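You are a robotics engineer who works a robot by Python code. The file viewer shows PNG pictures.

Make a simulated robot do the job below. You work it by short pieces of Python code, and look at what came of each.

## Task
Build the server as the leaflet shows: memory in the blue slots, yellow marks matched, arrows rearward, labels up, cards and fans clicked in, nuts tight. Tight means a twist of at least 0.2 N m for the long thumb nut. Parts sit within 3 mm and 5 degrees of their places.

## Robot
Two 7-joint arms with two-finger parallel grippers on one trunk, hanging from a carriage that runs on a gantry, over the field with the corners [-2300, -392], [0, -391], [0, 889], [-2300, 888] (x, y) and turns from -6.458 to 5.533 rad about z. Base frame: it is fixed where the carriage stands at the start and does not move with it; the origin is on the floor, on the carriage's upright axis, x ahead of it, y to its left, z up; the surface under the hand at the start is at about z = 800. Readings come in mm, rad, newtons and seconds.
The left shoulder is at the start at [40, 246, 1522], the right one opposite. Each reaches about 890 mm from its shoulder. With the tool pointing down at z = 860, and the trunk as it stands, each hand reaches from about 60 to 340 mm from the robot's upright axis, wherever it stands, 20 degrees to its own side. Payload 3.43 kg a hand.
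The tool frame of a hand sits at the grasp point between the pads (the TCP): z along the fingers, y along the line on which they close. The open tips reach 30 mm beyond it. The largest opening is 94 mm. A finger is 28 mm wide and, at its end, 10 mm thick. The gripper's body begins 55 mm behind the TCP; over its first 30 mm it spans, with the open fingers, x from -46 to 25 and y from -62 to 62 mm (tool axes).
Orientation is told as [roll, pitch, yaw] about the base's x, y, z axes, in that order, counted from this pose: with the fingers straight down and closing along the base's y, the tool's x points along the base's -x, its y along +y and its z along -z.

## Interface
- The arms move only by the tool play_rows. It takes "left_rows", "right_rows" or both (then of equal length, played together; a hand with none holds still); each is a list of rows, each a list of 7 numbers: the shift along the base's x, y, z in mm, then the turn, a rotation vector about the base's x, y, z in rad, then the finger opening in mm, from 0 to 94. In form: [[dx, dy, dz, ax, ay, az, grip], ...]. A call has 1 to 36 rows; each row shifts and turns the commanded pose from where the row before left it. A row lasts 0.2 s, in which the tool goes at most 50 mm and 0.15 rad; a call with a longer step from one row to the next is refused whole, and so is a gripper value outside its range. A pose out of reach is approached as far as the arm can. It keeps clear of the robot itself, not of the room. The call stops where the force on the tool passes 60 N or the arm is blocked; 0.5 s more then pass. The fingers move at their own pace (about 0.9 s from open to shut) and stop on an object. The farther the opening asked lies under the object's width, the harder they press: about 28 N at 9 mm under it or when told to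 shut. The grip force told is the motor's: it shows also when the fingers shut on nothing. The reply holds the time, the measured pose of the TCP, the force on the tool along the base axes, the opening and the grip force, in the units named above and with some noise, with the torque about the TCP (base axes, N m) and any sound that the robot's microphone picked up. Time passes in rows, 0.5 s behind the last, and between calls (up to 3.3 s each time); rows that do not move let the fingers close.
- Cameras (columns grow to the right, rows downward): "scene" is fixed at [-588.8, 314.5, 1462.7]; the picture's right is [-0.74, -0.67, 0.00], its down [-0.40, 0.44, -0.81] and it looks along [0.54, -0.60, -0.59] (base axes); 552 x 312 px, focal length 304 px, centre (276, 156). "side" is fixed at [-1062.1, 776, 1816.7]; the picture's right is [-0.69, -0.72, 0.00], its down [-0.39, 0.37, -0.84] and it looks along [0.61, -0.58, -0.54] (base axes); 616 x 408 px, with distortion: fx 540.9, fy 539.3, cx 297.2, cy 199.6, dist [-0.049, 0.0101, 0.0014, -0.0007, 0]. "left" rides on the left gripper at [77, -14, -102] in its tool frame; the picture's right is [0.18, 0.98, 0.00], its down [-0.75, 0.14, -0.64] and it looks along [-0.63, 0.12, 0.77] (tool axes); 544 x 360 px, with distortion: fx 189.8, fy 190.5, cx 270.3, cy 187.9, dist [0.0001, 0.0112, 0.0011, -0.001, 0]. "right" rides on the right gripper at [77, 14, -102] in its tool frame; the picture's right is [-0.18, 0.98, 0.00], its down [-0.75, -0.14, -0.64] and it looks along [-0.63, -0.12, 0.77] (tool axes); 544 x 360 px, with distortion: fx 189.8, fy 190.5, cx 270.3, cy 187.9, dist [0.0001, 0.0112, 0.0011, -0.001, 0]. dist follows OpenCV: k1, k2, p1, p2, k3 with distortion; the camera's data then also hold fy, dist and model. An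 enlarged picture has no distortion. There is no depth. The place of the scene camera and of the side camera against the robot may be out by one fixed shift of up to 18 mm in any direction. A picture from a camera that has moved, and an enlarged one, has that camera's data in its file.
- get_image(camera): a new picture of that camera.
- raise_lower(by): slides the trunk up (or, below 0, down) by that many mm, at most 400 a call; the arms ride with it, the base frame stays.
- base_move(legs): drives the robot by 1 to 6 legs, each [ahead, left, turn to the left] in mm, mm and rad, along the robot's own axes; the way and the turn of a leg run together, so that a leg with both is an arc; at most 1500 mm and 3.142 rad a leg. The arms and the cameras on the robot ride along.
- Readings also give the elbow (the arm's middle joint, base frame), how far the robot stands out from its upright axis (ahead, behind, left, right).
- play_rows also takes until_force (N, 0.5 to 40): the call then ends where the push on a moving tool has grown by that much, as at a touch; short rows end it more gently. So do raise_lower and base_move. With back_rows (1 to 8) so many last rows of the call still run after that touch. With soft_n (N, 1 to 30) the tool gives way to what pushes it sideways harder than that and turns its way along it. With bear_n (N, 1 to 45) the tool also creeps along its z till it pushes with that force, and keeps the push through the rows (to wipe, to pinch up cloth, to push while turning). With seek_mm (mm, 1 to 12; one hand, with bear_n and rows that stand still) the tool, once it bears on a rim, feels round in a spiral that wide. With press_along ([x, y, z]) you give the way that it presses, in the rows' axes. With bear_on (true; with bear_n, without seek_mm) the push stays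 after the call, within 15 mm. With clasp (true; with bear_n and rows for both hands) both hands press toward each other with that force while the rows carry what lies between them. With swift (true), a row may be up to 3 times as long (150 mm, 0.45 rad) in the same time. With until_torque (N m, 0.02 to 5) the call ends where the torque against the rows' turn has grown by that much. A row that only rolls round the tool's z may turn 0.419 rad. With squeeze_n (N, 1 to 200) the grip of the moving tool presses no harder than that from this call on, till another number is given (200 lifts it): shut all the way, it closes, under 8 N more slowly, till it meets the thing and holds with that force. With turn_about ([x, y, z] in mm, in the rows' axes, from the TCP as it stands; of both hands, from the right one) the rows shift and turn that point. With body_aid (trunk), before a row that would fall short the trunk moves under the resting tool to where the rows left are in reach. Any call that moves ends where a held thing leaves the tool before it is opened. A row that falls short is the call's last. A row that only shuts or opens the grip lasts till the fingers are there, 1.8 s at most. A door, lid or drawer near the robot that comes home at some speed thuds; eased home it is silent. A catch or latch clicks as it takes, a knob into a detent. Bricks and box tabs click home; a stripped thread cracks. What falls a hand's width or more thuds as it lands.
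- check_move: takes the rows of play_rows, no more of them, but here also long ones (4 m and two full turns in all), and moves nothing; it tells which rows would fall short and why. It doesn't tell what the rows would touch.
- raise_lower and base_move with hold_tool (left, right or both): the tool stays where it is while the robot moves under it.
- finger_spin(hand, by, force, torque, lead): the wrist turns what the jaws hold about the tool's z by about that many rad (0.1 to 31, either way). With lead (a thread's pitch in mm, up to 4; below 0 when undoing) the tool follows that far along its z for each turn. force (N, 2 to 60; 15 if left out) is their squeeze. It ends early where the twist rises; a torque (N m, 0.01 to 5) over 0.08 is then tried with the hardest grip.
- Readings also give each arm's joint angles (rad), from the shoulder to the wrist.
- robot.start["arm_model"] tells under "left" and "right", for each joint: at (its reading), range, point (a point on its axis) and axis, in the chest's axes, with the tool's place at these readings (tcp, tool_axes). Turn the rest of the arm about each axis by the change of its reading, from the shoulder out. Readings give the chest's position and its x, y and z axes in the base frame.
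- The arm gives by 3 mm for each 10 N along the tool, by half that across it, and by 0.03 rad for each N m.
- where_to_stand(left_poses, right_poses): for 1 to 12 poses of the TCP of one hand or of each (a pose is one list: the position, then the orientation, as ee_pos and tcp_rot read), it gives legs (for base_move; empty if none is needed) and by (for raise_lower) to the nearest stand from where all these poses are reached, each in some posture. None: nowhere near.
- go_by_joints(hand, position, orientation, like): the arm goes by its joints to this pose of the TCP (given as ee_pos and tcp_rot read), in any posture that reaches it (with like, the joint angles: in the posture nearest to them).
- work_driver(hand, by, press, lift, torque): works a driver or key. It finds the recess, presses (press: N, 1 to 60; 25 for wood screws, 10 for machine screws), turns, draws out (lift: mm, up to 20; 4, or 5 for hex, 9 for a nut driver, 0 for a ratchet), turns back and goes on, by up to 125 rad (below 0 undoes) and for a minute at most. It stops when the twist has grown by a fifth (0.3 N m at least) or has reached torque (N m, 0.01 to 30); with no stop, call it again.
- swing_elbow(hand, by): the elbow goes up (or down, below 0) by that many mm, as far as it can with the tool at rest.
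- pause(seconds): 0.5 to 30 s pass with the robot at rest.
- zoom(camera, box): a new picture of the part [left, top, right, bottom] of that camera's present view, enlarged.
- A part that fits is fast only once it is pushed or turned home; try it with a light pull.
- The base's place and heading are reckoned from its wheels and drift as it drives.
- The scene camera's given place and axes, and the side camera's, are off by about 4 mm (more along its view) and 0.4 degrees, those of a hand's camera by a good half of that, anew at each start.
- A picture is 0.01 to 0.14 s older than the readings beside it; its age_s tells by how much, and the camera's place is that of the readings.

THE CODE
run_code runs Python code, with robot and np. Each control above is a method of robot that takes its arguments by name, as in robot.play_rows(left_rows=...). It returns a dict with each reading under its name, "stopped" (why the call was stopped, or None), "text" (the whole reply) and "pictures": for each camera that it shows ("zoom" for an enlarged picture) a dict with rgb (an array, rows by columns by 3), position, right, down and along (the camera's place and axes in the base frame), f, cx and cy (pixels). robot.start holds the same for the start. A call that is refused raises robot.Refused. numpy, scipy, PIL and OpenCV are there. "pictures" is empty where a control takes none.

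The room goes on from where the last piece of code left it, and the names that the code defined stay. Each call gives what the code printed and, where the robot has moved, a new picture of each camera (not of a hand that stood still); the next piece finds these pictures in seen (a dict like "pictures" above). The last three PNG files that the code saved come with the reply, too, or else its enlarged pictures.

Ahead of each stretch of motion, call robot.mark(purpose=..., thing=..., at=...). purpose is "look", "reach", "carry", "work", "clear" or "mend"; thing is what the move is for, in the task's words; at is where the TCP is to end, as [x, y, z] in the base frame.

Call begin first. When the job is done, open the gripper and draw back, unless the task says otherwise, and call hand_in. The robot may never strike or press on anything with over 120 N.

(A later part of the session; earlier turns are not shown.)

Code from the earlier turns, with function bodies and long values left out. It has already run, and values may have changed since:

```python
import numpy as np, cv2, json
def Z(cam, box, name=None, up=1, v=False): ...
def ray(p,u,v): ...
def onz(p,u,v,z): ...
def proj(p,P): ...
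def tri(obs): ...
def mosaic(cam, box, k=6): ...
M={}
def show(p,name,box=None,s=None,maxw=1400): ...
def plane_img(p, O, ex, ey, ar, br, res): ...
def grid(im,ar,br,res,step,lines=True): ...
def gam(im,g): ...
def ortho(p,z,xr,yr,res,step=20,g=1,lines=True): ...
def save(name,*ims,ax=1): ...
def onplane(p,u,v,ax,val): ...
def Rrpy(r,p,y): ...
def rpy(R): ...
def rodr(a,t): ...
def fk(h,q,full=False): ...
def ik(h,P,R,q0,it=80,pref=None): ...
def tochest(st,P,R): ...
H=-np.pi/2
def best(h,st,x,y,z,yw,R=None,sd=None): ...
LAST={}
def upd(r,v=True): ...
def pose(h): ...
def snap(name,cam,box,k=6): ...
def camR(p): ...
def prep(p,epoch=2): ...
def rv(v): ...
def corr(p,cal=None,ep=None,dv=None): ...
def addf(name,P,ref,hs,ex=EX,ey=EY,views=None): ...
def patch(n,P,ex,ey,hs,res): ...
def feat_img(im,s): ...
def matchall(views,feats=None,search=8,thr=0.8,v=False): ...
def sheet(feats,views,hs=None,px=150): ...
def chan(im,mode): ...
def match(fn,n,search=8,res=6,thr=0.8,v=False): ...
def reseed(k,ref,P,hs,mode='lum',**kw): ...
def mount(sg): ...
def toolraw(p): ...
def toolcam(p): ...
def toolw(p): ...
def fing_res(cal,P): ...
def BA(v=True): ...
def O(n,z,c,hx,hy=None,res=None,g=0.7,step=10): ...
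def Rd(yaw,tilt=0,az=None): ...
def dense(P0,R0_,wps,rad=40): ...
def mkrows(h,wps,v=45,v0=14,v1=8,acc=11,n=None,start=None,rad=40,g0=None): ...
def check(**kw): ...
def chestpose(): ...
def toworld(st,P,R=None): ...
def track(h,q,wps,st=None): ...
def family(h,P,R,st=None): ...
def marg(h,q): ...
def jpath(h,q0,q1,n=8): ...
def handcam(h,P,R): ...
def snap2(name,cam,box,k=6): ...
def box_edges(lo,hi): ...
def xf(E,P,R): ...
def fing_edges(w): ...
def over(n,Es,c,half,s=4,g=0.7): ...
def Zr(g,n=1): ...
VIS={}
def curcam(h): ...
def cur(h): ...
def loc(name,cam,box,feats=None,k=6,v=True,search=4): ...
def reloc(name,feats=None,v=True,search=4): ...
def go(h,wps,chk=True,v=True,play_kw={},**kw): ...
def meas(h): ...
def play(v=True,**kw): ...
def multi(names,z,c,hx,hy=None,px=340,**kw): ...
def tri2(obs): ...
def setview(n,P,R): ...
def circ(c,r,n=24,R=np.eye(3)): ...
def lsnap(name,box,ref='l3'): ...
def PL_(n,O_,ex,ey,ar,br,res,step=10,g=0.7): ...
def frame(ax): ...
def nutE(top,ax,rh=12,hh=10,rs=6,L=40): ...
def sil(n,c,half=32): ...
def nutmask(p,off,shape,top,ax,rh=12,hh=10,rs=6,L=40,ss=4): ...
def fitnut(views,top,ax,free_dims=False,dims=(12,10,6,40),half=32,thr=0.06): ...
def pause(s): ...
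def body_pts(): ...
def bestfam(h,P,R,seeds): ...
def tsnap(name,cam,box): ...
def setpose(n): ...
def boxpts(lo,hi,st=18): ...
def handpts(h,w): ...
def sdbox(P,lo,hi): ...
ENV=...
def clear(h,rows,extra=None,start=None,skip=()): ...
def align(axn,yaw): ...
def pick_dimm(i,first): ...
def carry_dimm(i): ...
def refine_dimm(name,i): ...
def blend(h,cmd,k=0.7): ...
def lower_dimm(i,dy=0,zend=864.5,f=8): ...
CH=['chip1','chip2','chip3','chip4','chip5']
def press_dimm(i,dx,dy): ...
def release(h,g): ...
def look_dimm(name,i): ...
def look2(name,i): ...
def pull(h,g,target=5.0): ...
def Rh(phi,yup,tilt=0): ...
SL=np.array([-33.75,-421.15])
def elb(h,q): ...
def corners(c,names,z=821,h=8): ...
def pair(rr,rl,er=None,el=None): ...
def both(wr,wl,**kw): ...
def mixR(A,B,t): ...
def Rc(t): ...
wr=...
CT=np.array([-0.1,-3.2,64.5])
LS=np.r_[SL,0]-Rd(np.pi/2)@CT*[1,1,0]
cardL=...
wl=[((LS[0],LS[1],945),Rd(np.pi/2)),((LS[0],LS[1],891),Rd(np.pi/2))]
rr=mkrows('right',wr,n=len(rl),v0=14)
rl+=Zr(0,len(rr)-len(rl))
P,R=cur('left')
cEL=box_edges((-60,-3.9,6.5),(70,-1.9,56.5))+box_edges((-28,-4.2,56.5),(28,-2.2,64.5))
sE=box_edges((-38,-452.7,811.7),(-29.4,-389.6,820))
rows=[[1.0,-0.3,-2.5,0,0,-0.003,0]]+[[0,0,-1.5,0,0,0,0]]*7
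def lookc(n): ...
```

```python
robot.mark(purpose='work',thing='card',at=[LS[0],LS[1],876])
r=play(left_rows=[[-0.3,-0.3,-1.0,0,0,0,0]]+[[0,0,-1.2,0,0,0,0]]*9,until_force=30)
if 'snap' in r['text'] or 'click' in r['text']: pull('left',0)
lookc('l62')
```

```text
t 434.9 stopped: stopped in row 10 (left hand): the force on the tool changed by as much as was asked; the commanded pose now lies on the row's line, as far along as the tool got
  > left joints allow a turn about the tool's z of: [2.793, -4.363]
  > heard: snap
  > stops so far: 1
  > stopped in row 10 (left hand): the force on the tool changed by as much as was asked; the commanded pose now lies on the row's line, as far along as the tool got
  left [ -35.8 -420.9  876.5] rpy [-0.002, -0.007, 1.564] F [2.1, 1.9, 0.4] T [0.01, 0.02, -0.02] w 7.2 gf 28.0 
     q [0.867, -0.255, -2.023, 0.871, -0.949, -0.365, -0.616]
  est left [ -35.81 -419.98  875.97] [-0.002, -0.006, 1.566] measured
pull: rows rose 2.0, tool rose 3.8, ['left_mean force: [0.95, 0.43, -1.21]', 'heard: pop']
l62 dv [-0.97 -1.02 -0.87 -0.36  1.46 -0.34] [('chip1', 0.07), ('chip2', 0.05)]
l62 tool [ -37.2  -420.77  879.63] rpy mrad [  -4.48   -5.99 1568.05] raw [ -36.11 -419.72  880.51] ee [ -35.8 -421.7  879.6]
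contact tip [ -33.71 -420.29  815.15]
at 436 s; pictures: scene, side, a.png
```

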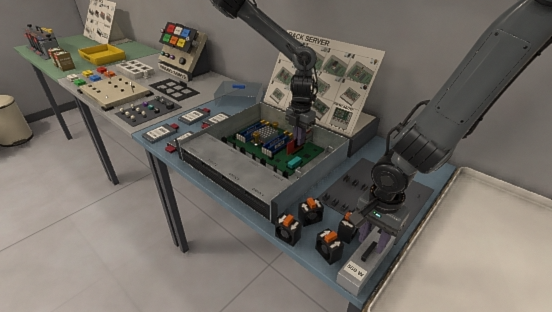

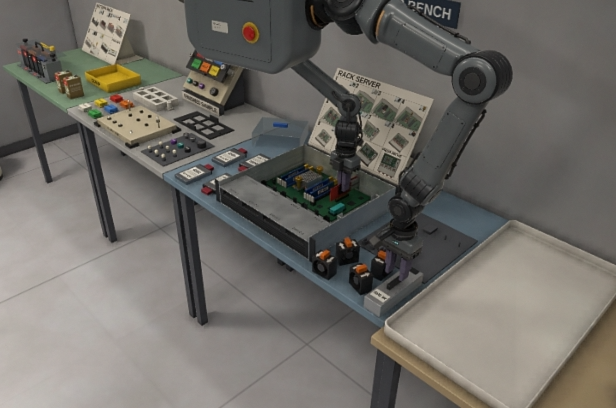

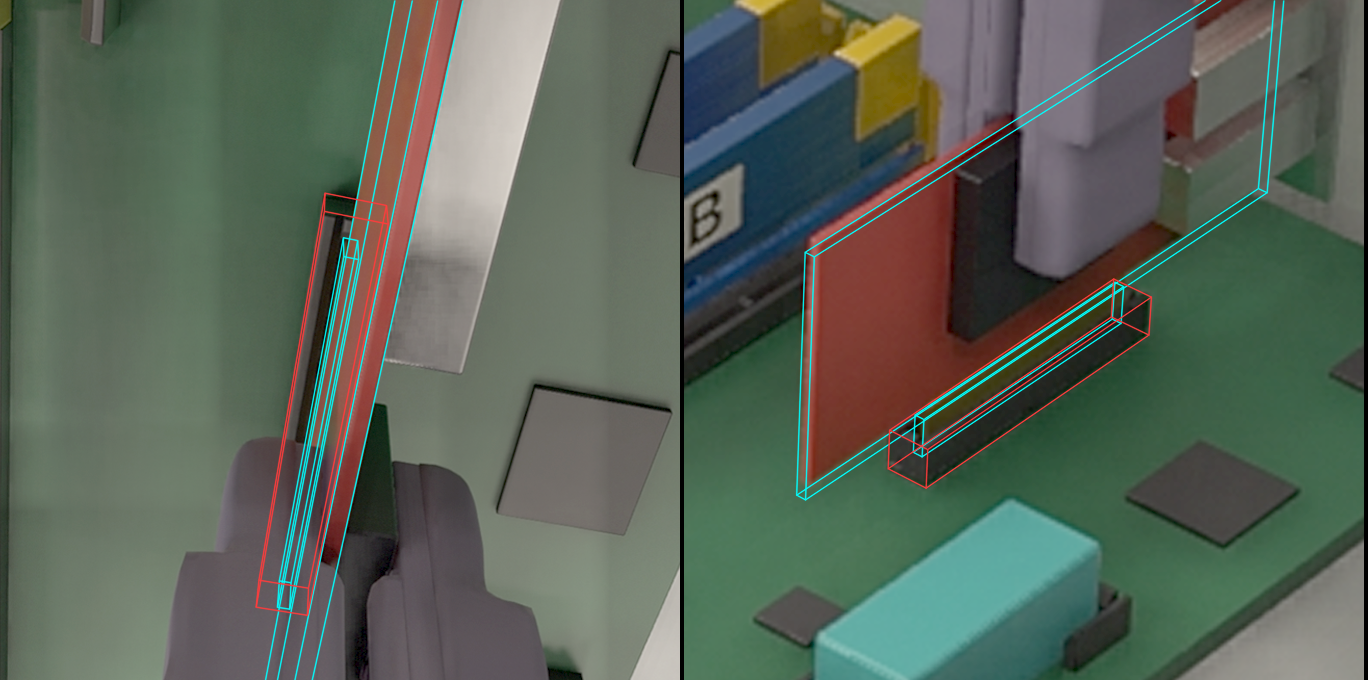

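```python
robot.mark(purpose='mend',thing='card',at=[LS[0],LS[1],876])
rows=[[0,0,4,0,0,0,0],[0,0,4.5,0,0,0,0],[0,0,0,0,0,0,0]]+[[0,-0.1,-2.75,0,0,0,0]]*4
play(left_rows=rows,until_force=12)
if not LAST['stopped']:
    lookc('l63')
```

```text
t 438.2 stopped: None
  > left joints allow a turn about the tool's z of: [2.793, -4.189]
  > stops so far: 1
  left [ -35.9 -422.8  878. ] rpy [-0.004, -0.011, 1.566] F [0.9, 2.9, -0.6] T [0.12, -0.11, 0.02] w 7.2 gf 28.1 
     q [0.867, -0.258, -2.018, 0.864, -0.958, -0.36, -0.618]
  est left [ -37.2  -421.17  877.13] [-0.004, -0.006, 1.568] commanded (measured differs by [-0.4 -1.1  0.6])
l63 dv [-0.44  0.21 -0.69  1.09 -0.85 -1.43] [('chip1', 0.09), ('chip2', 0.1)]
l63 tool [ -37.03 -421.2   877.67] rpy mrad [  -2.4   -10.26 1567.48] raw [ -36.79 -421.54  878.29] ee [ -35.9 -422.8  878. ]
contact tip [ -33.67 -420.45  813.18]
at 438 s; pictures: scene, side, a.png
```

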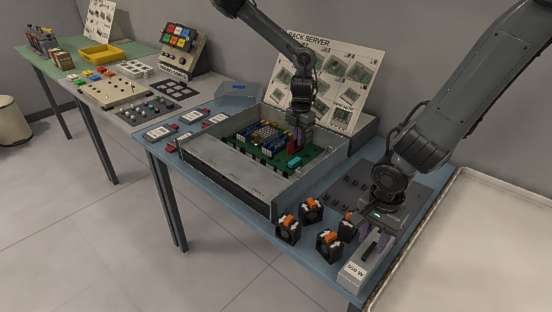

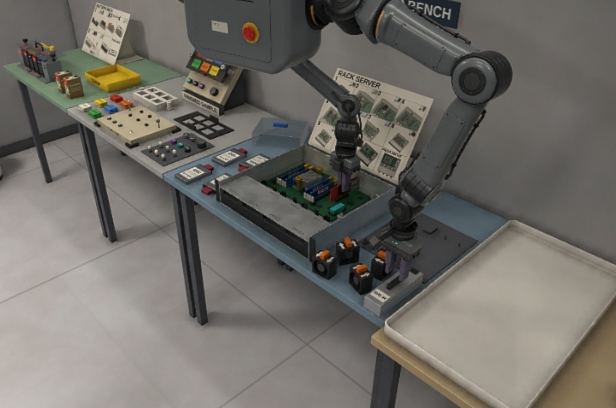

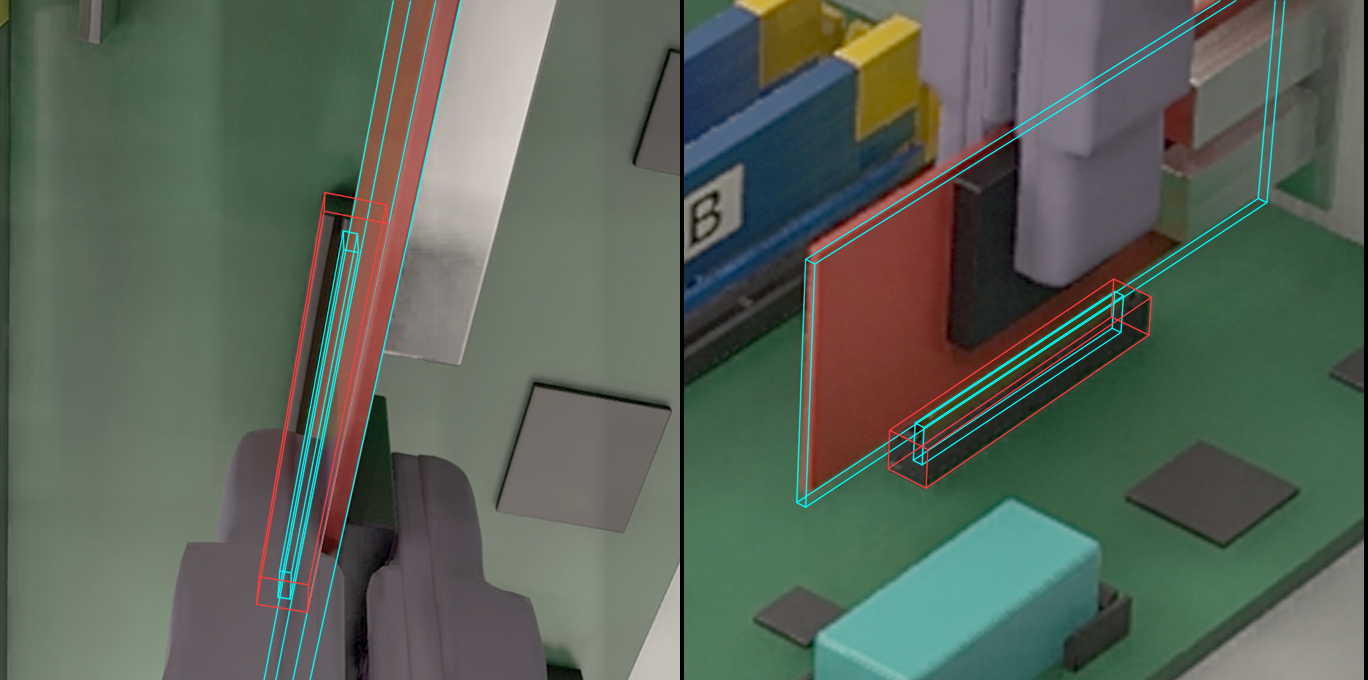

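```python
r=play(left_rows=[[0.2,1.2,0,0,0,0,0]]+[[0,0,-1.2,0,0,0,0]]*9+Zr(0,2))
print([l for l in r['text'].split('\n') if 'mean' in l])
lookc('l64')
```

```text
t 440.7 stopped: None
  > left joints allow a turn about the tool's z of: [2.618, -4.014]
  > heard: snap
  > stops so far: 1
  left [ -35.5 -422.3  876.6] rpy [-0.005, -0.005, 1.567] F [6.7, 8.2, 30.0] T [-0.02, -0.04, 0.07] w 7.2 gf 27.8 
     q [0.862, -0.258, -2.019, 0.86, -0.951, -0.365, -0.621]
  est left [ -36.33 -420.78  875.72] [-0.004, -0.005, 1.567] measured
['left_mean force: [7.02, 8.05, 28.67]', 'right_mean force: [0.17, 0.06, 0.14]']
l64 dv [-0.98  0.96  0.12  0.15 -0.31 -0.32] [('chip1', 0.07), ('chip2', 0.09)]
l64 tool [ -36.71 -420.22  875.91] rpy mrad [  -3.68   -5.63 1567.11] raw [ -35.79 -421.2   875.78] ee [ -35.5 -422.3  876.6]
contact tip [ -33.27 -419.77  811.42]
at 441 s; pictures: scene, side, a.png
```

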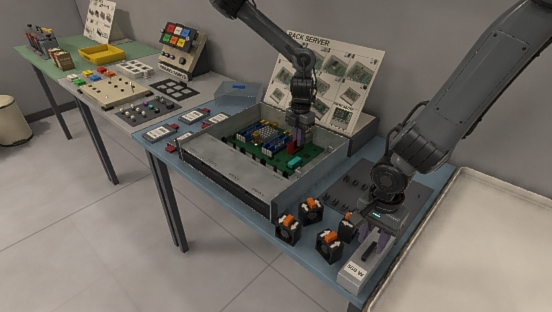

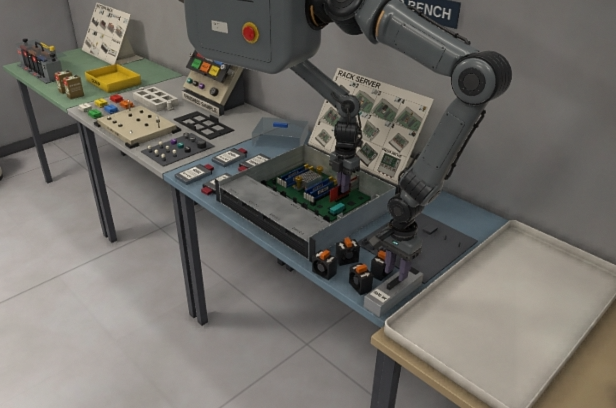

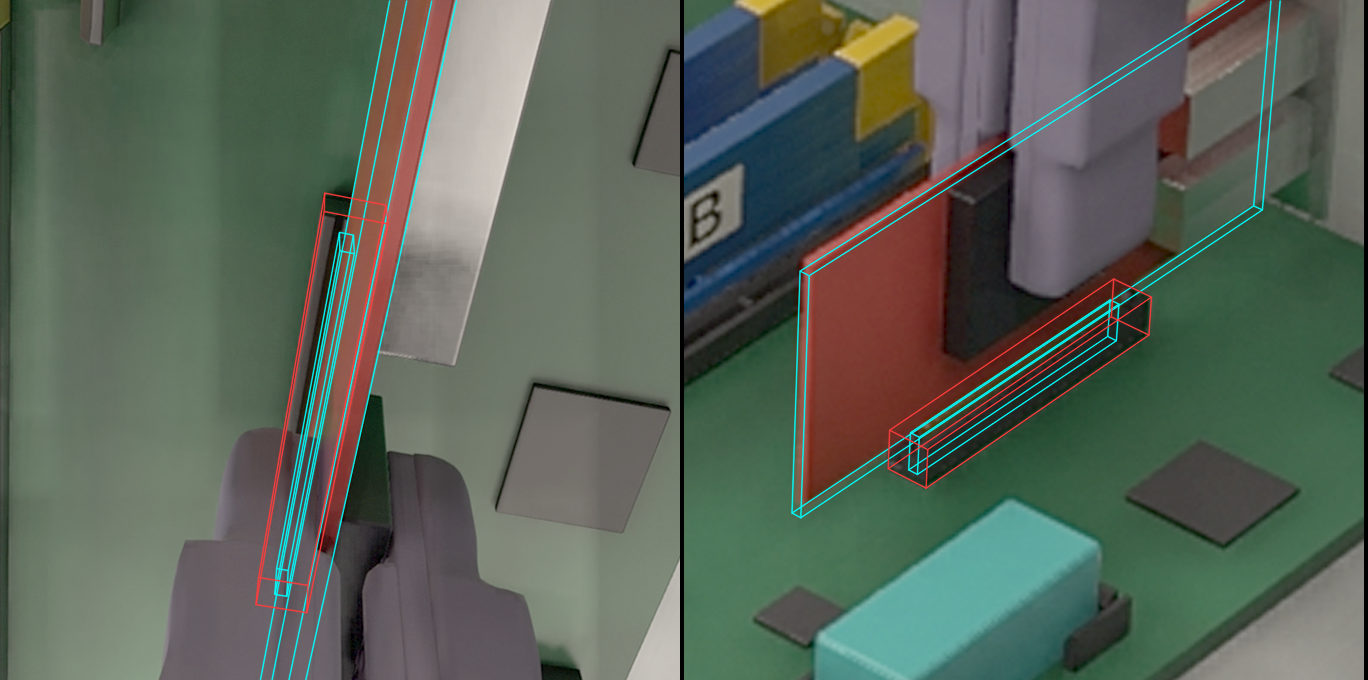

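```python
def meanF(r,h):
    import re
    l=[l for l in r['text'].split('\n') if l.startswith(h+'_mean force')][0]; return np.array(eval(l.split(':',1)[1]))
def ramp(h,d,n,g=0):
    r=play(v=False,**{h+'_rows':[[0,0,d/n,0,0,0,g]]*n+Zr(g,2)}); F=meanF(r,h)
    print('rose',d,'F',F,'z',LAST[h+'_ee_pos'][2],[l for l in r['text'].split('\n') if 'heard' in l]); return F
robot.mark(purpose='work',thing='card',at=[LS[0],LS[1],876])
F=ramp('left',7.0,4)
k=7.0/(28.67-F[2]); print('mm per N',k)
F=ramp('left',min((F[2]+3.2)*k,4),3)
```

```text
rose 7.0 F [2.4  2.83 5.94] z 876.5 []
mm per N 0.3079630444346678
rose 2.814782226132864 F [ 1.07  1.07 -0.03] z 876.6 []
at 443 s; pictures: scene, side
```

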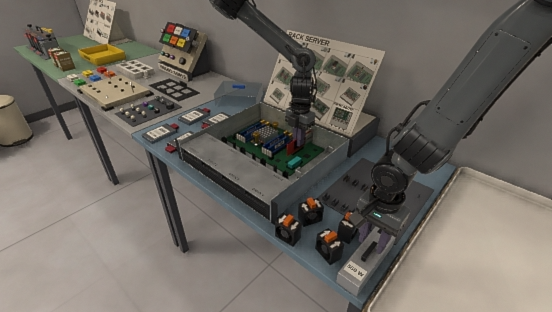

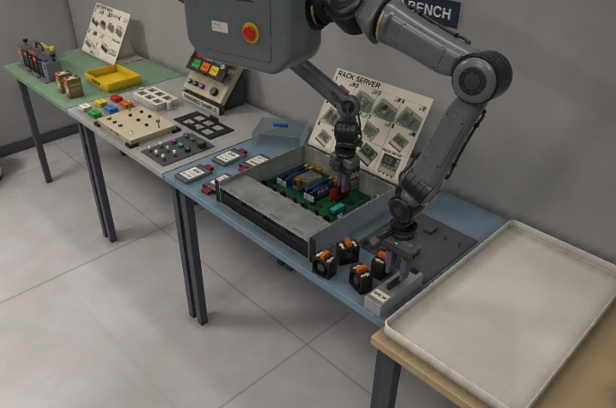

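```python
F=ramp('left',1.1,2)
lookc('l65')
```

```text
rose 1.1 F [ 1.16  0.22 -1.03] z 876.6 []
l65 dv [-0.78  0.74 -1.58  0.64 -0.18 -0.56] [('chip1', 0.13), ('chip2', 0.14)]
l65 tool [ -36.52 -420.32  876.37] rpy mrad [  -2.11   -4.8  1567.62] raw [ -35.8  -421.14  877.89] ee [ -35.4 -422.3  876.6]
contact tip [ -33.18 -419.93  811.87]
at 444 s; pictures: scene, side, a.png
```

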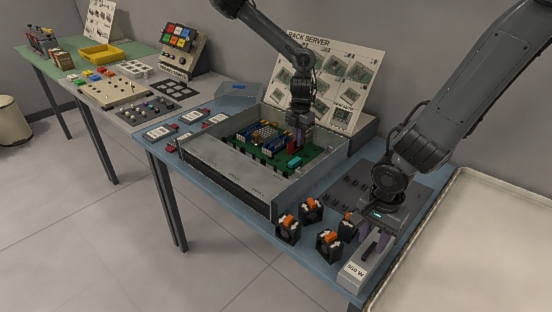

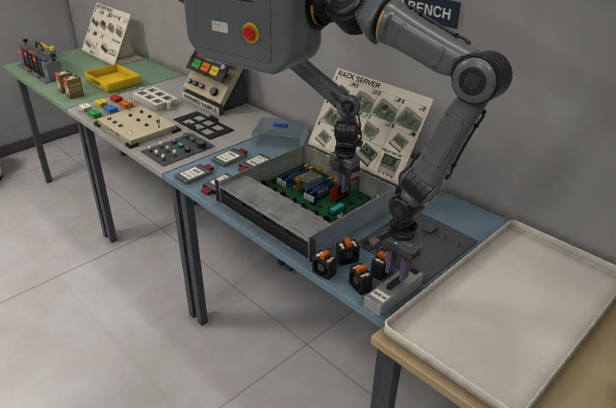

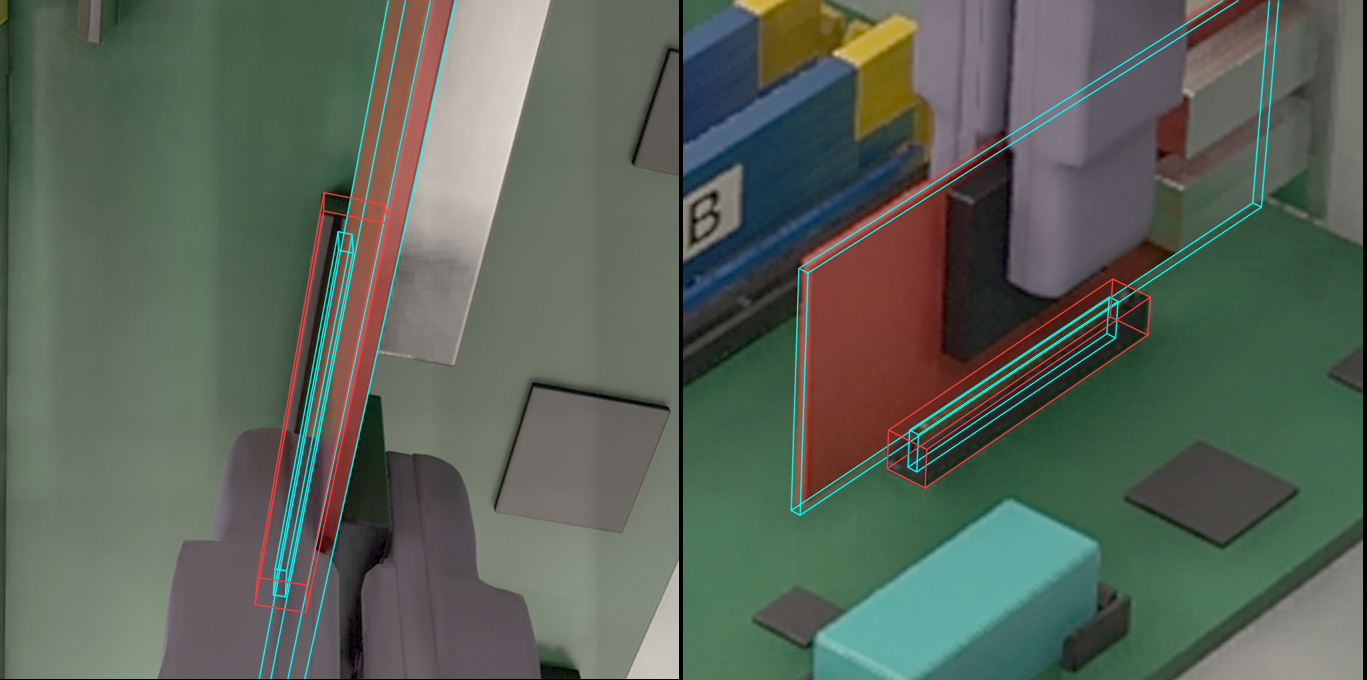

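```python
F=ramp('left',0.8,2)
```

```text
rose 0.8 F [ 0.64  0.02 -4.99] z 876.6 []
at 445 s; pictures: scene, side
```

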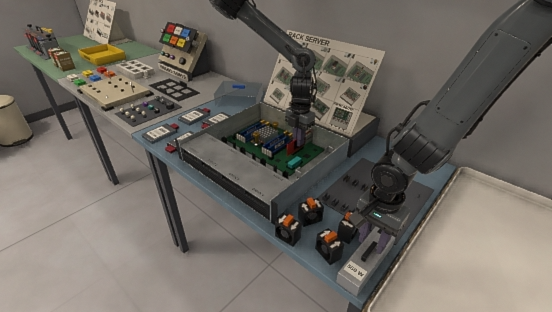

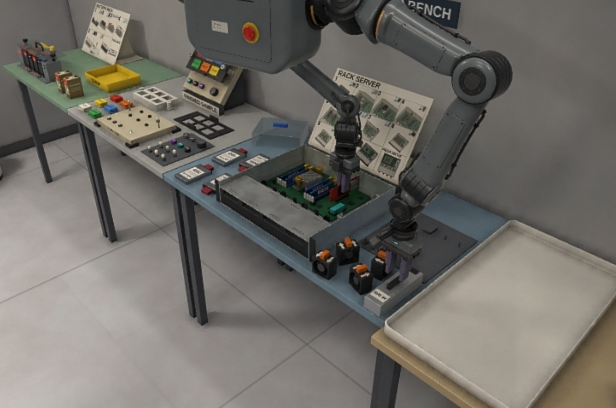

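```python
robot.mark(purpose='clear',thing='card',at=[LS[0],LS[1],950])
play(left_rows=[[0,0,-1.2,0,0,0,0]]+Zr(26))
loc('l66','left',[160,0,544,250],feats=CH)
snap2('r66','right',[170,0,544,240]); setview('r66',*cur('right'))
save('a.png',multi(['r52w','r2','l2','sc0'],825,(-140,-325),50,30,px=340,step=10),multi(['l66','r2','l2','r57'],825,(-140,-490),50,35,px=340,step=10),ax=0)
show(M['l66'],'b.png',[900,0,2400,700],maxw=1300)
show(M['r52w'],'c.png',[300,0,1800,1200],maxw=1200)
```

```text
t 446.5 stopped: None
  > left joints allow a turn about the tool's z of: [2.793, -4.363]
  > stops so far: 1
  left [ -35.1 -422.2  876.3] rpy [-0.003, -0.006, 1.567] F [0.4, 0.0, -0.4] T [-0.06, -0.04, 0.01] w 26.3 gf 0.1 
     q [0.864, -0.251, -2.018, 0.869, -0.949, -0.368, -0.62]
  est left [ -36.52 -420.32  875.97] [-0.002, -0.005, 1.568] commanded (measured differs by [0.3 0.1 1. ])
l66 dv [-0.34  0.48 -0.41  1.45  0.   -0.87] [('chip2', 0.03)]
l66 tool [ -35.77 -420.5   877.4 ] rpy mrad [  -2.21   -5.68 1567.63] raw [ -35.5  -421.14  877.7 ] ee [ -35.1 -422.2  876.3]
b.png scale 0.9544787077826725 (668, 1300, 3)
c.png scale 0.8 (960, 1200, 3)
at 446 s; pictures: scene, left, side, a.png, b.png, c.png
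```

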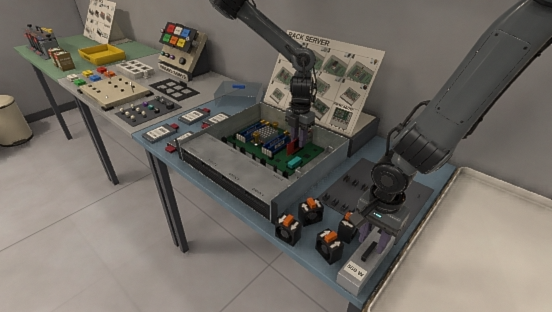

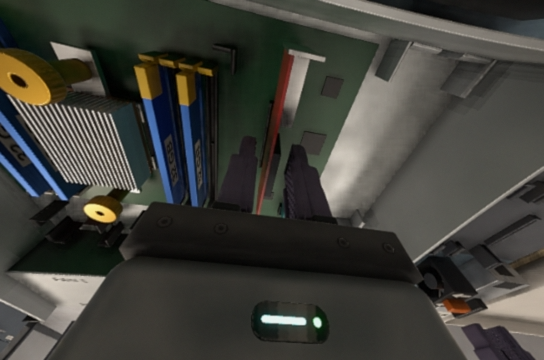

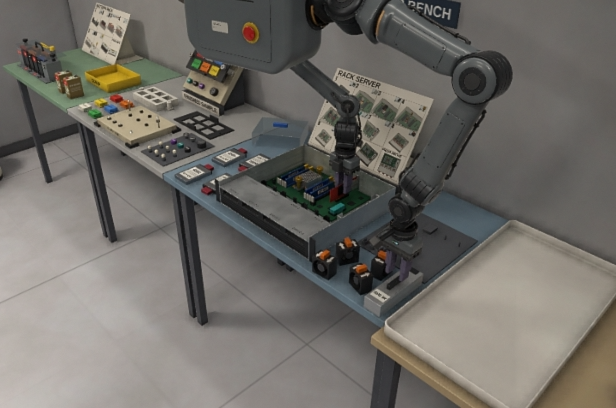

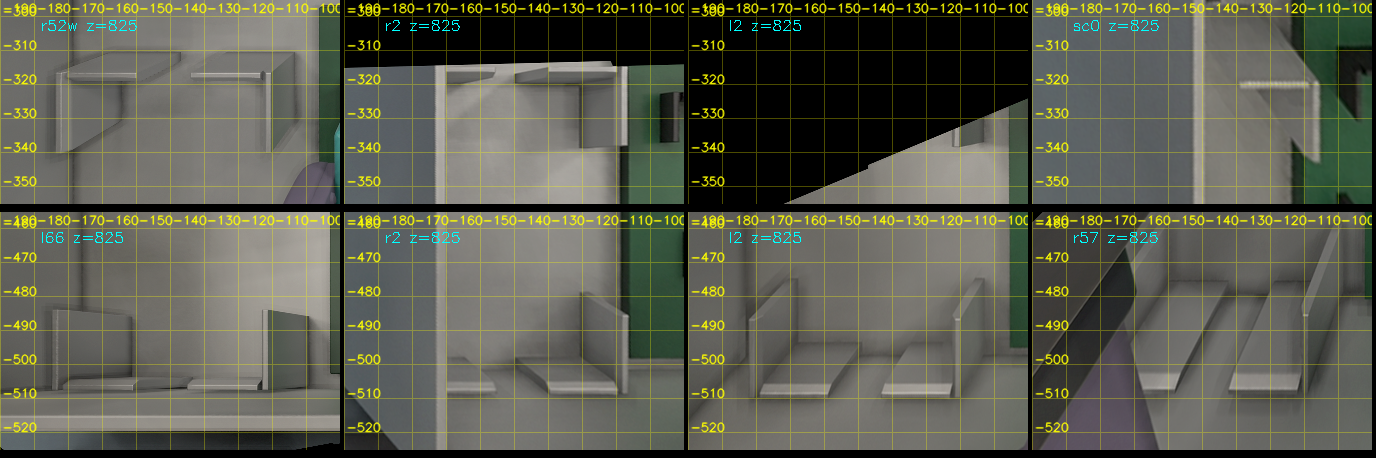

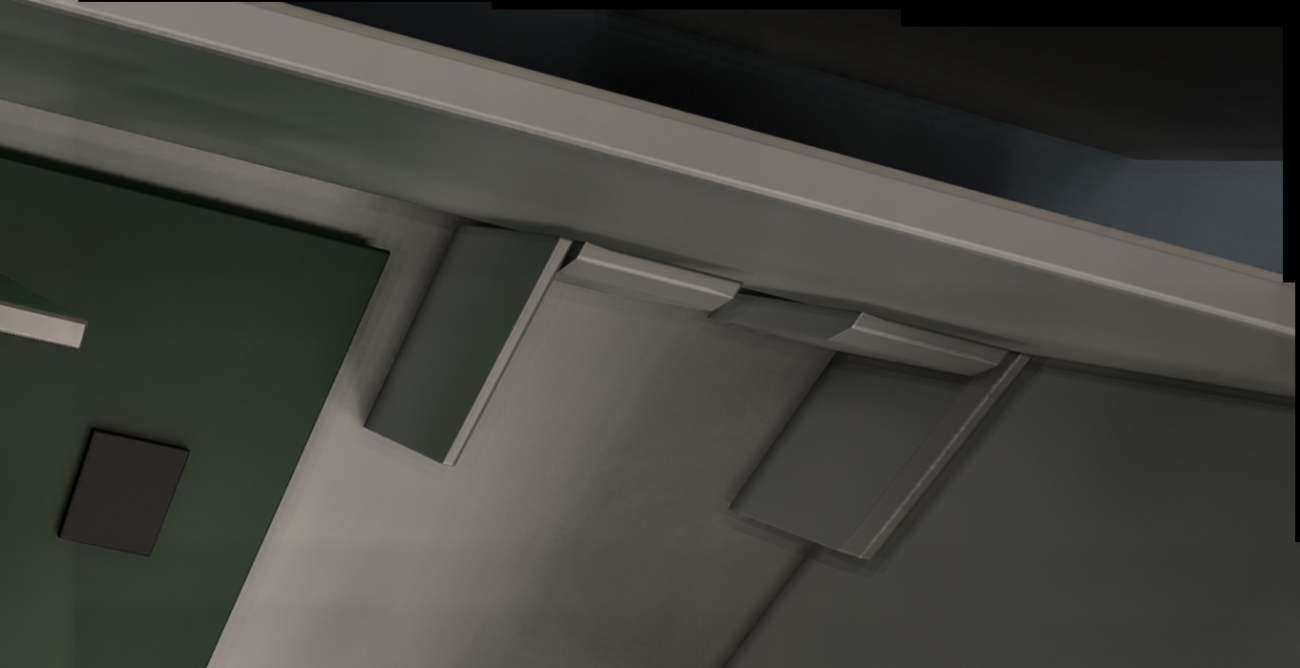

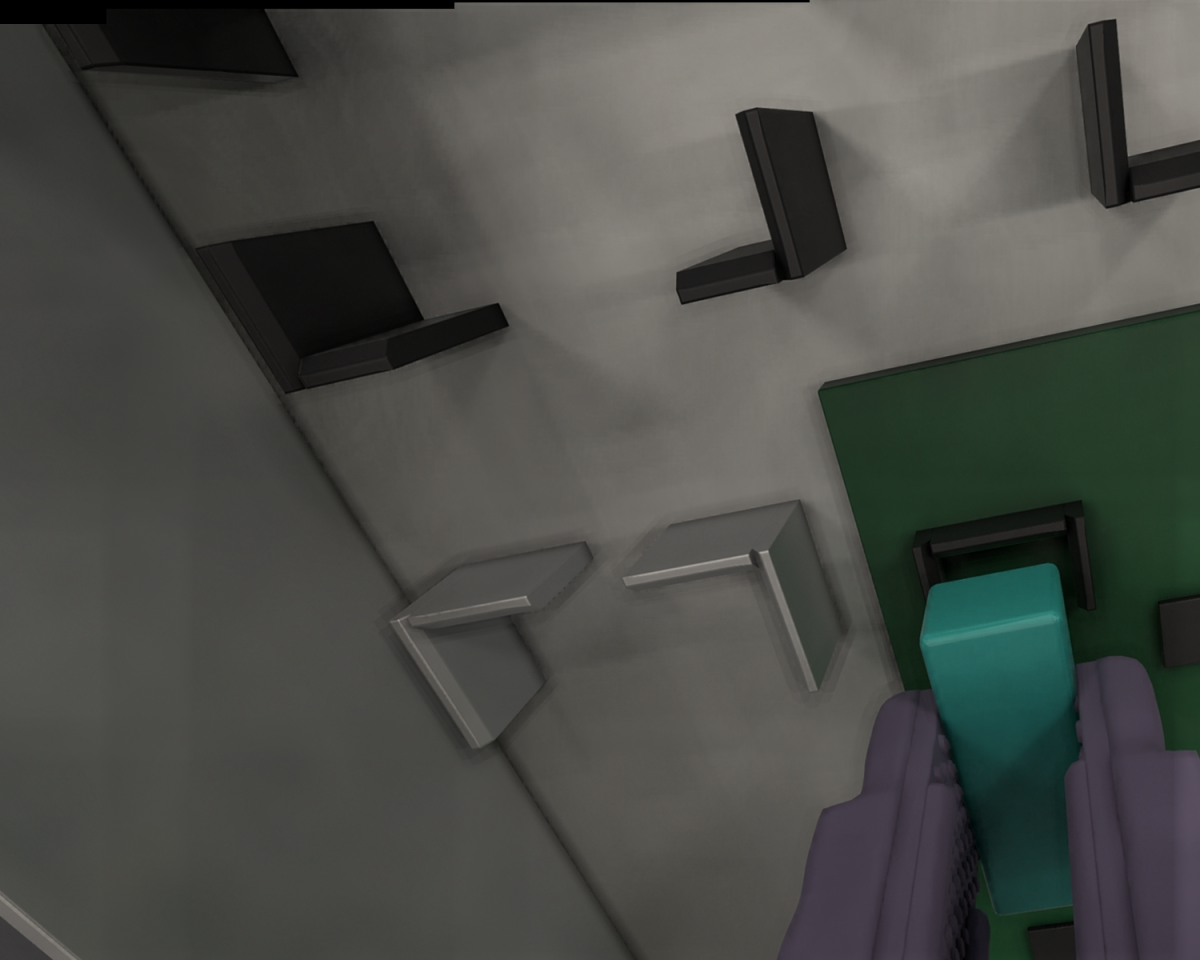

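```python
save('a.png',multi(['r52w','r2','r49'],830,(-140,-325),42,20,px=450,step=10),multi(['l66','r2','l2'],830,(-140,-494),42,20,px=450,step=10),multi(['r52w','r2','l2'],805,(-140,-325),42,20,px=450,step=10),multi(['l66','r2','l2'],805,(-140,-494),42,20,px=450,step=10),ax=0)
for n in M:
    if n.endswith('T'): continue
    p=M[n]; hh,ww=p['rgb'].shape[:2]; vis=[]
    for x in(-125,-23,78,180):
        Pq=np.array([x,-257,825.]); uv=proj(p,Pq)[0]; ok=(Pq-p['position'])@p['along']>0 and 0<uv[0]<ww and 0<uv[1]<hh and p['rgb'][int(uv[1]),int(uv[0])].sum()>0
        vis.append(int(ok))
    if any(vis): print(n,vis,end='; ')
```

```text
sc0 [1, 1, 1, 1]; sd0 [1, 1, 1, 1]; l1 [0, 0, 1, 1]; l2 [0, 0, 1, 1]; l19 [0, 0, 0, 1]; r29 [0, 0, 1, 1]; sc29 [0, 0, 1, 0]; sc30 [0, 0, 1, 0]; r31 [0, 1, 1, 0]; r32 [0, 0, 1, 1]; sc36 [0, 0, 1, 1]; sc37 [0, 0, 1, 1]; sc38 [0, 0, 1, 1]; scr40 [0, 0, 1, 0]; scr43 [0, 0, 1, 0]; scr47 [0, 0, 1, 0]; r52 [1, 0, 0, 0]; r52w [1, 0, 0, 0]; r53 [1, 0, 0, 0]; l57 [1, 1, 0, 0]; sc57 [0, 1, 0, 0]; l60 [0, 1, 1, 0]; sc60 [0, 1, 0, 0]; sd60 [0, 1, 0, 0]; l61 [0, 0, 1, 0]; scl61 [0, 1, 0, 0]; l62 [0, 0, 1, 0]; scl62 [0, 1, 0, 0]; l63 [0, 0, 1, 0]; scl63 [0, 1, 0, 0]; l64 [0, 0, 1, 0]; scl64 [0, 1, 0, 0]; l65 [0, 0, 1, 0]; scl65 [0, 1, 0, 0]; l66 [0, 1, 1, 0];
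at 446 s; pictures: a.png
```

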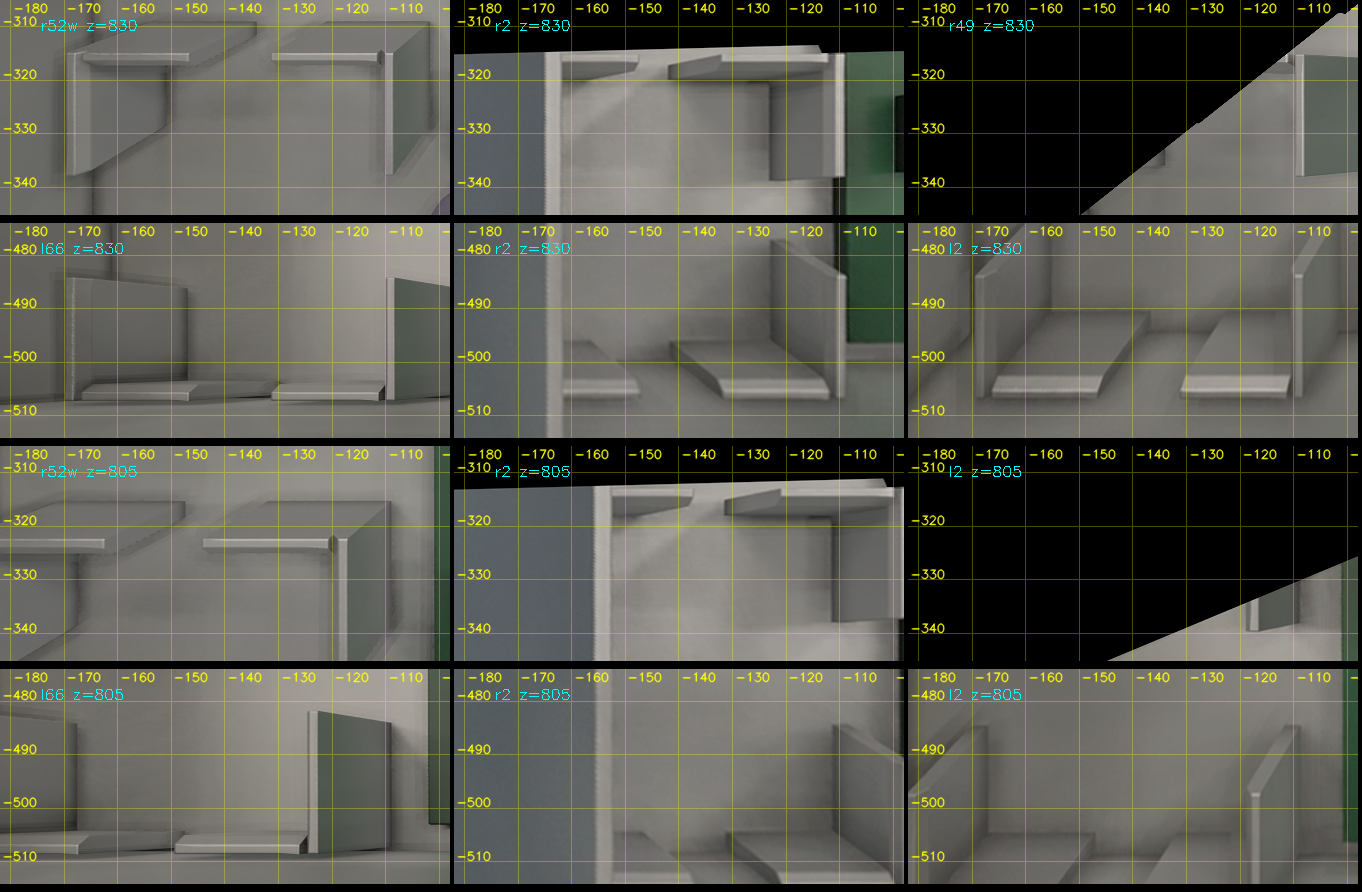

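```python
save('a.png',multi(['r66','sc58'],842,(-450,-172),45,105,px=380),O('r66',856,(-450,-172),25,50,res=8.8))
save('b.png',multi(['r0','l3','sc0'],870,(465,-580),150,150,px=450,step=20))
```

```text
at 446 s; pictures: a.png, b.png
```

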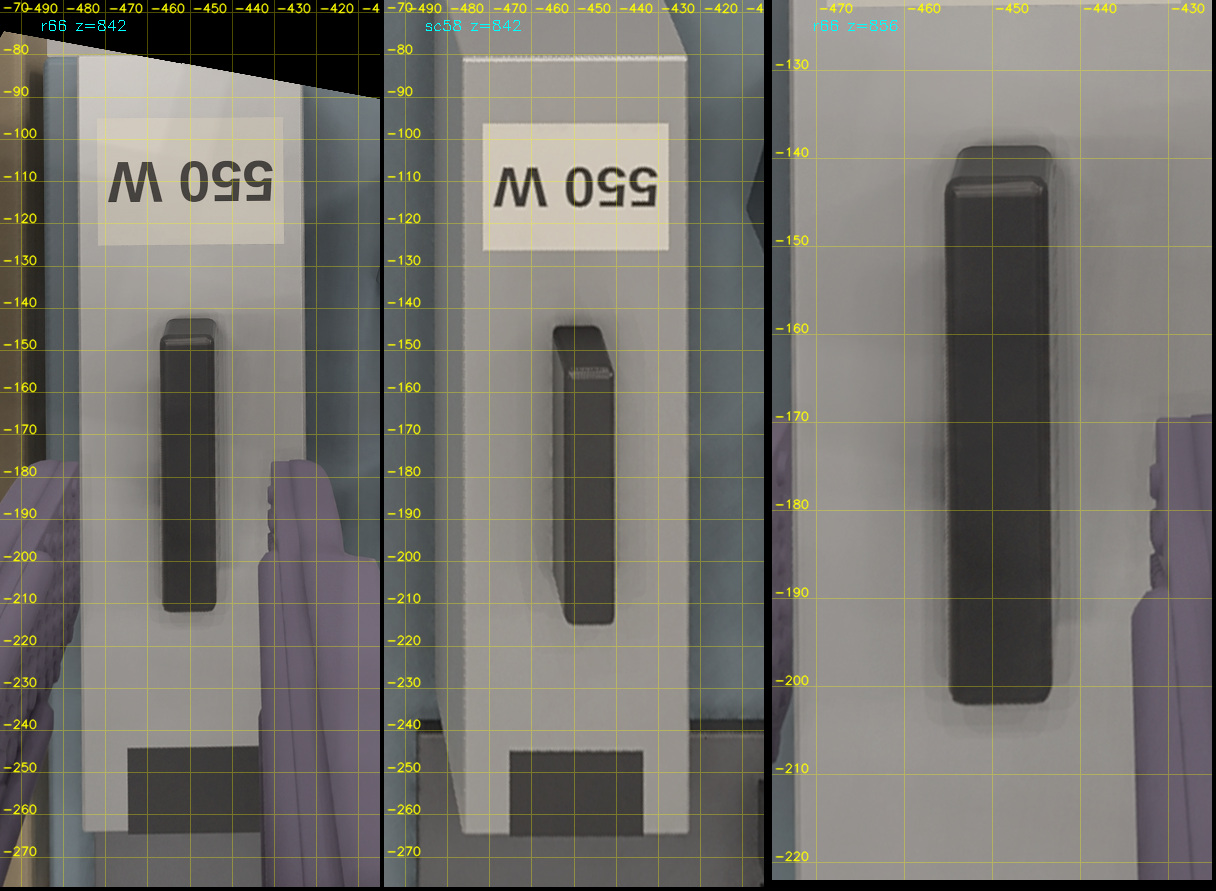

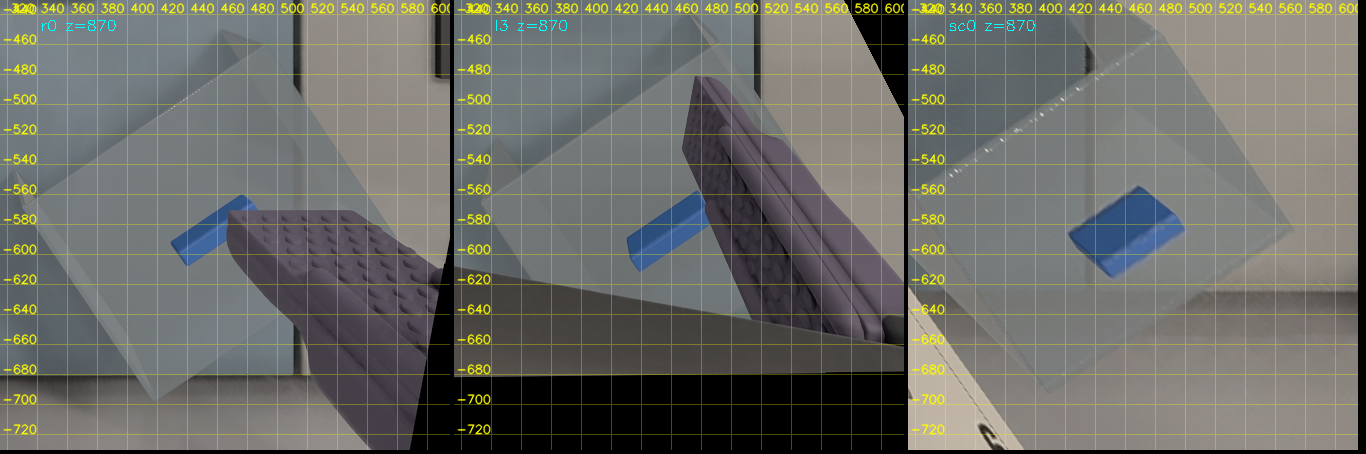

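```python
ENV['card']=((-50,-495,812),(-31,-360,880)); ENV['baffle']=((305,-700,800),(562,-455,890))
Pl,Rl=cur('left'); ql=np.array(LAST['left_joint angles'])
BF=np.array([445,-580.])
for yb in(0.61,0.61+np.pi):
    wl=[((Pl[0],Pl[1],945),Rd(np.pi/2),26),((230,-420,985),Rd((np.pi/2+yb)/2),40),((BF[0],BF[1],985),Rd(yb),40),((BF[0],BF[1],945),Rd(yb),40)]
    q1,m1,_=track('left',ql,wl); print(yb,q1,m1)
    w2=[((BF[0],BF[1],895),Rd(yb)),((BF[0],BF[1],990),Rd(yb)),((380,-400,1000),Rd(yb-0.3)),((103,-399,1000),Rd(yb-0.61)),((103,-399,905),Rd(yb-0.61))]
    print('   ',*track('left',q1,w2)[:2])
    rl=mkrows('left',wl); print(len(rl)); clear('left',rl); check(left_rows=rl)
```

```text
0.61 [ 1.24  0.37 -2.31  0.74 -0.72  0.34 -2.1 ] [1.59 0.15 0.26 0.7  0.35 1.57 0.9 ]
    [ 1.15  0.08 -2.28  1.45 -0.79 -0.34 -1.96] [1.49 0.48 0.2  0.42 0.53 1.54 0.87]
18
left clear: {'baffle': (25, 18), 'd4': (42, 1), 'card': (-1, 1)}
check: every row is in reach
3.751592653589793 [ 1.03  0.39 -1.52  0.5  -1.05 -0.09  0.48] [1.91 0.15 0.55 0.46 0.3  1.46 2.38]
    [ 0.78  0.27 -1.67  1.39 -1.06 -0.68  0.77] [1.92 0.58 0.35 0.17 0.1  1.31 1.94]
22
left clear: {'baffle': (25, 22), 'd4': (42, 1), 'card': (-1, 1)}
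check: every row is in reach
at 446 s; pictures: scene, side
```

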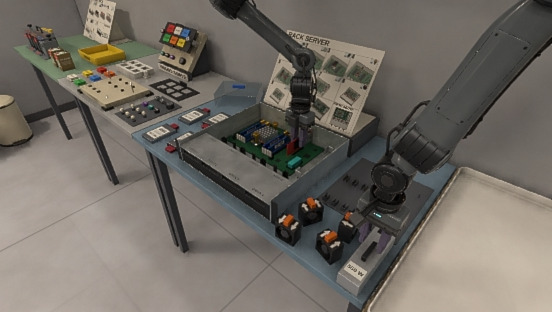

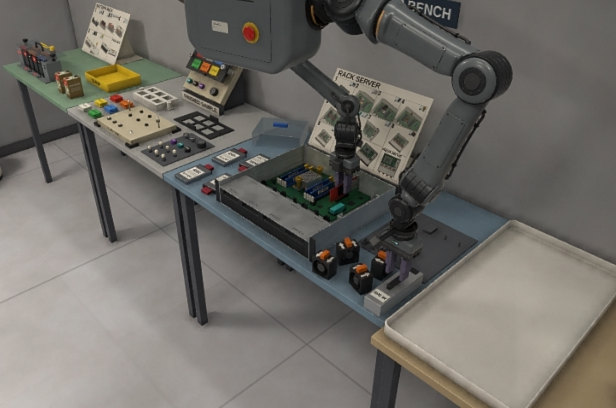

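```python
yb=0.61
wl=[((Pl[0],Pl[1],945),Rd(np.pi/2),26),((230,-420,985),Rd((np.pi/2+yb)/2),40),((BF[0],BF[1],985),Rd(yb),40),((BF[0],BF[1],950),Rd(yb),40)]
rl=mkrows('left',wl)
Pr,Rr=cur('right'); VIS['right']=(LAST['clock'],(Pr+[0,0,0.8],Rr))
PS=np.array([-449.2,-172.2,874.0])
rr=mkrows('right',[(PS,Rd(H+0.005),28)],n=len(rl),v=6,v0=4,v1=3); print(len(rl),len(rr))
robot.mark(purpose='reach',thing='power supply',at=PS.tolist())
c=check(right_rows=rr,left_rows=rl)
if 'every row' in c['text']:
    play(right_rows=rr,left_rows=rl); play(right_rows=Zr(0))
    tsnap('r67','right',[150,0,400,240])
    save('a.png',PL_('r67T',[0,0,32],[0,1,0],[1,0,0],(-40,40),(-100,100),4.4,10),PL_('r67T',[0,0,18],[0,1,0],[1,0,0],(-20,20),(-50,50),8.8,5))
    snap2('l67','left',[0,0,544,260]); setview('l67',*cur('left')); snap2('sc67','scene',[195,65,285,135]); snap2('sd67','side',[235,100,330,165])
    show(M['l67'],'b.png',maxw=1300)
```

```text
18 18
check: every row is in reach
t 450.5 stopped: None
  > left joints allow a turn about the tool's z of: [1.047, -6.283]
  > right joints allow a turn about the tool's z of: [2.967, -4.712]
  > stops so far: 1
  left [ 445.2 -580.2  947.2] rpy [0.001, 0.004, 0.612] F [0.6, -0.4, -1.2] T [-0.01, -0.01, -0.01] w 40.2 gf 0.0 
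     q [1.21, 0.387, -2.183, 0.698, -0.798, 0.293, -2.197]
  right [-449.4 -172.1  872.1] rpy [0.011, -0.001, -1.567] F [-0.4, -0.1, 0.7] T [0.03, 0.05, 0.0] w 28.1 gf 0.1 
     q [-0.583, 1.264, -1.031, 1.695, 0.07, -0.37, 1.592]
  base [-0.3, -97.0, -1.364] chest [-1.4, -96.4, 1523.9]
  est left [ 445. -580.  950.] [-0.0, 0.0, 0.61] commanded (measured differs by [ 0.2  1.1 -1.8])
  est right [-449.2 -172.2  874. ] [0.0, 0.0, -1.566] commanded (measured differs by [ 0.1 -0.1  0. ])
t 451.2 stopped: None
  > right joints allow a turn about the tool's z of: [2.967, -4.712]
  > stops so far: 1
  right [-449.  -172.1  872.1] rpy [0.009, -0.001, -1.567] F [0.7, 0.4, 0.3] T [0.01, 0.04, 0.0] w 11.7 gf 28.2 
     q [-0.583, 1.262, -1.031, 1.695, 0.07, -0.372, 1.593]
  est right [-449.2 -172.2  874. ] [0.0, 0.0, -1.566] commanded (measured differs by [-0.1  0.2  0.4])
b.png scale 0.4089336269267065 (633, 1300, 3)
at 451 s; pictures: scene, right, left, side, a.png, b.png
```

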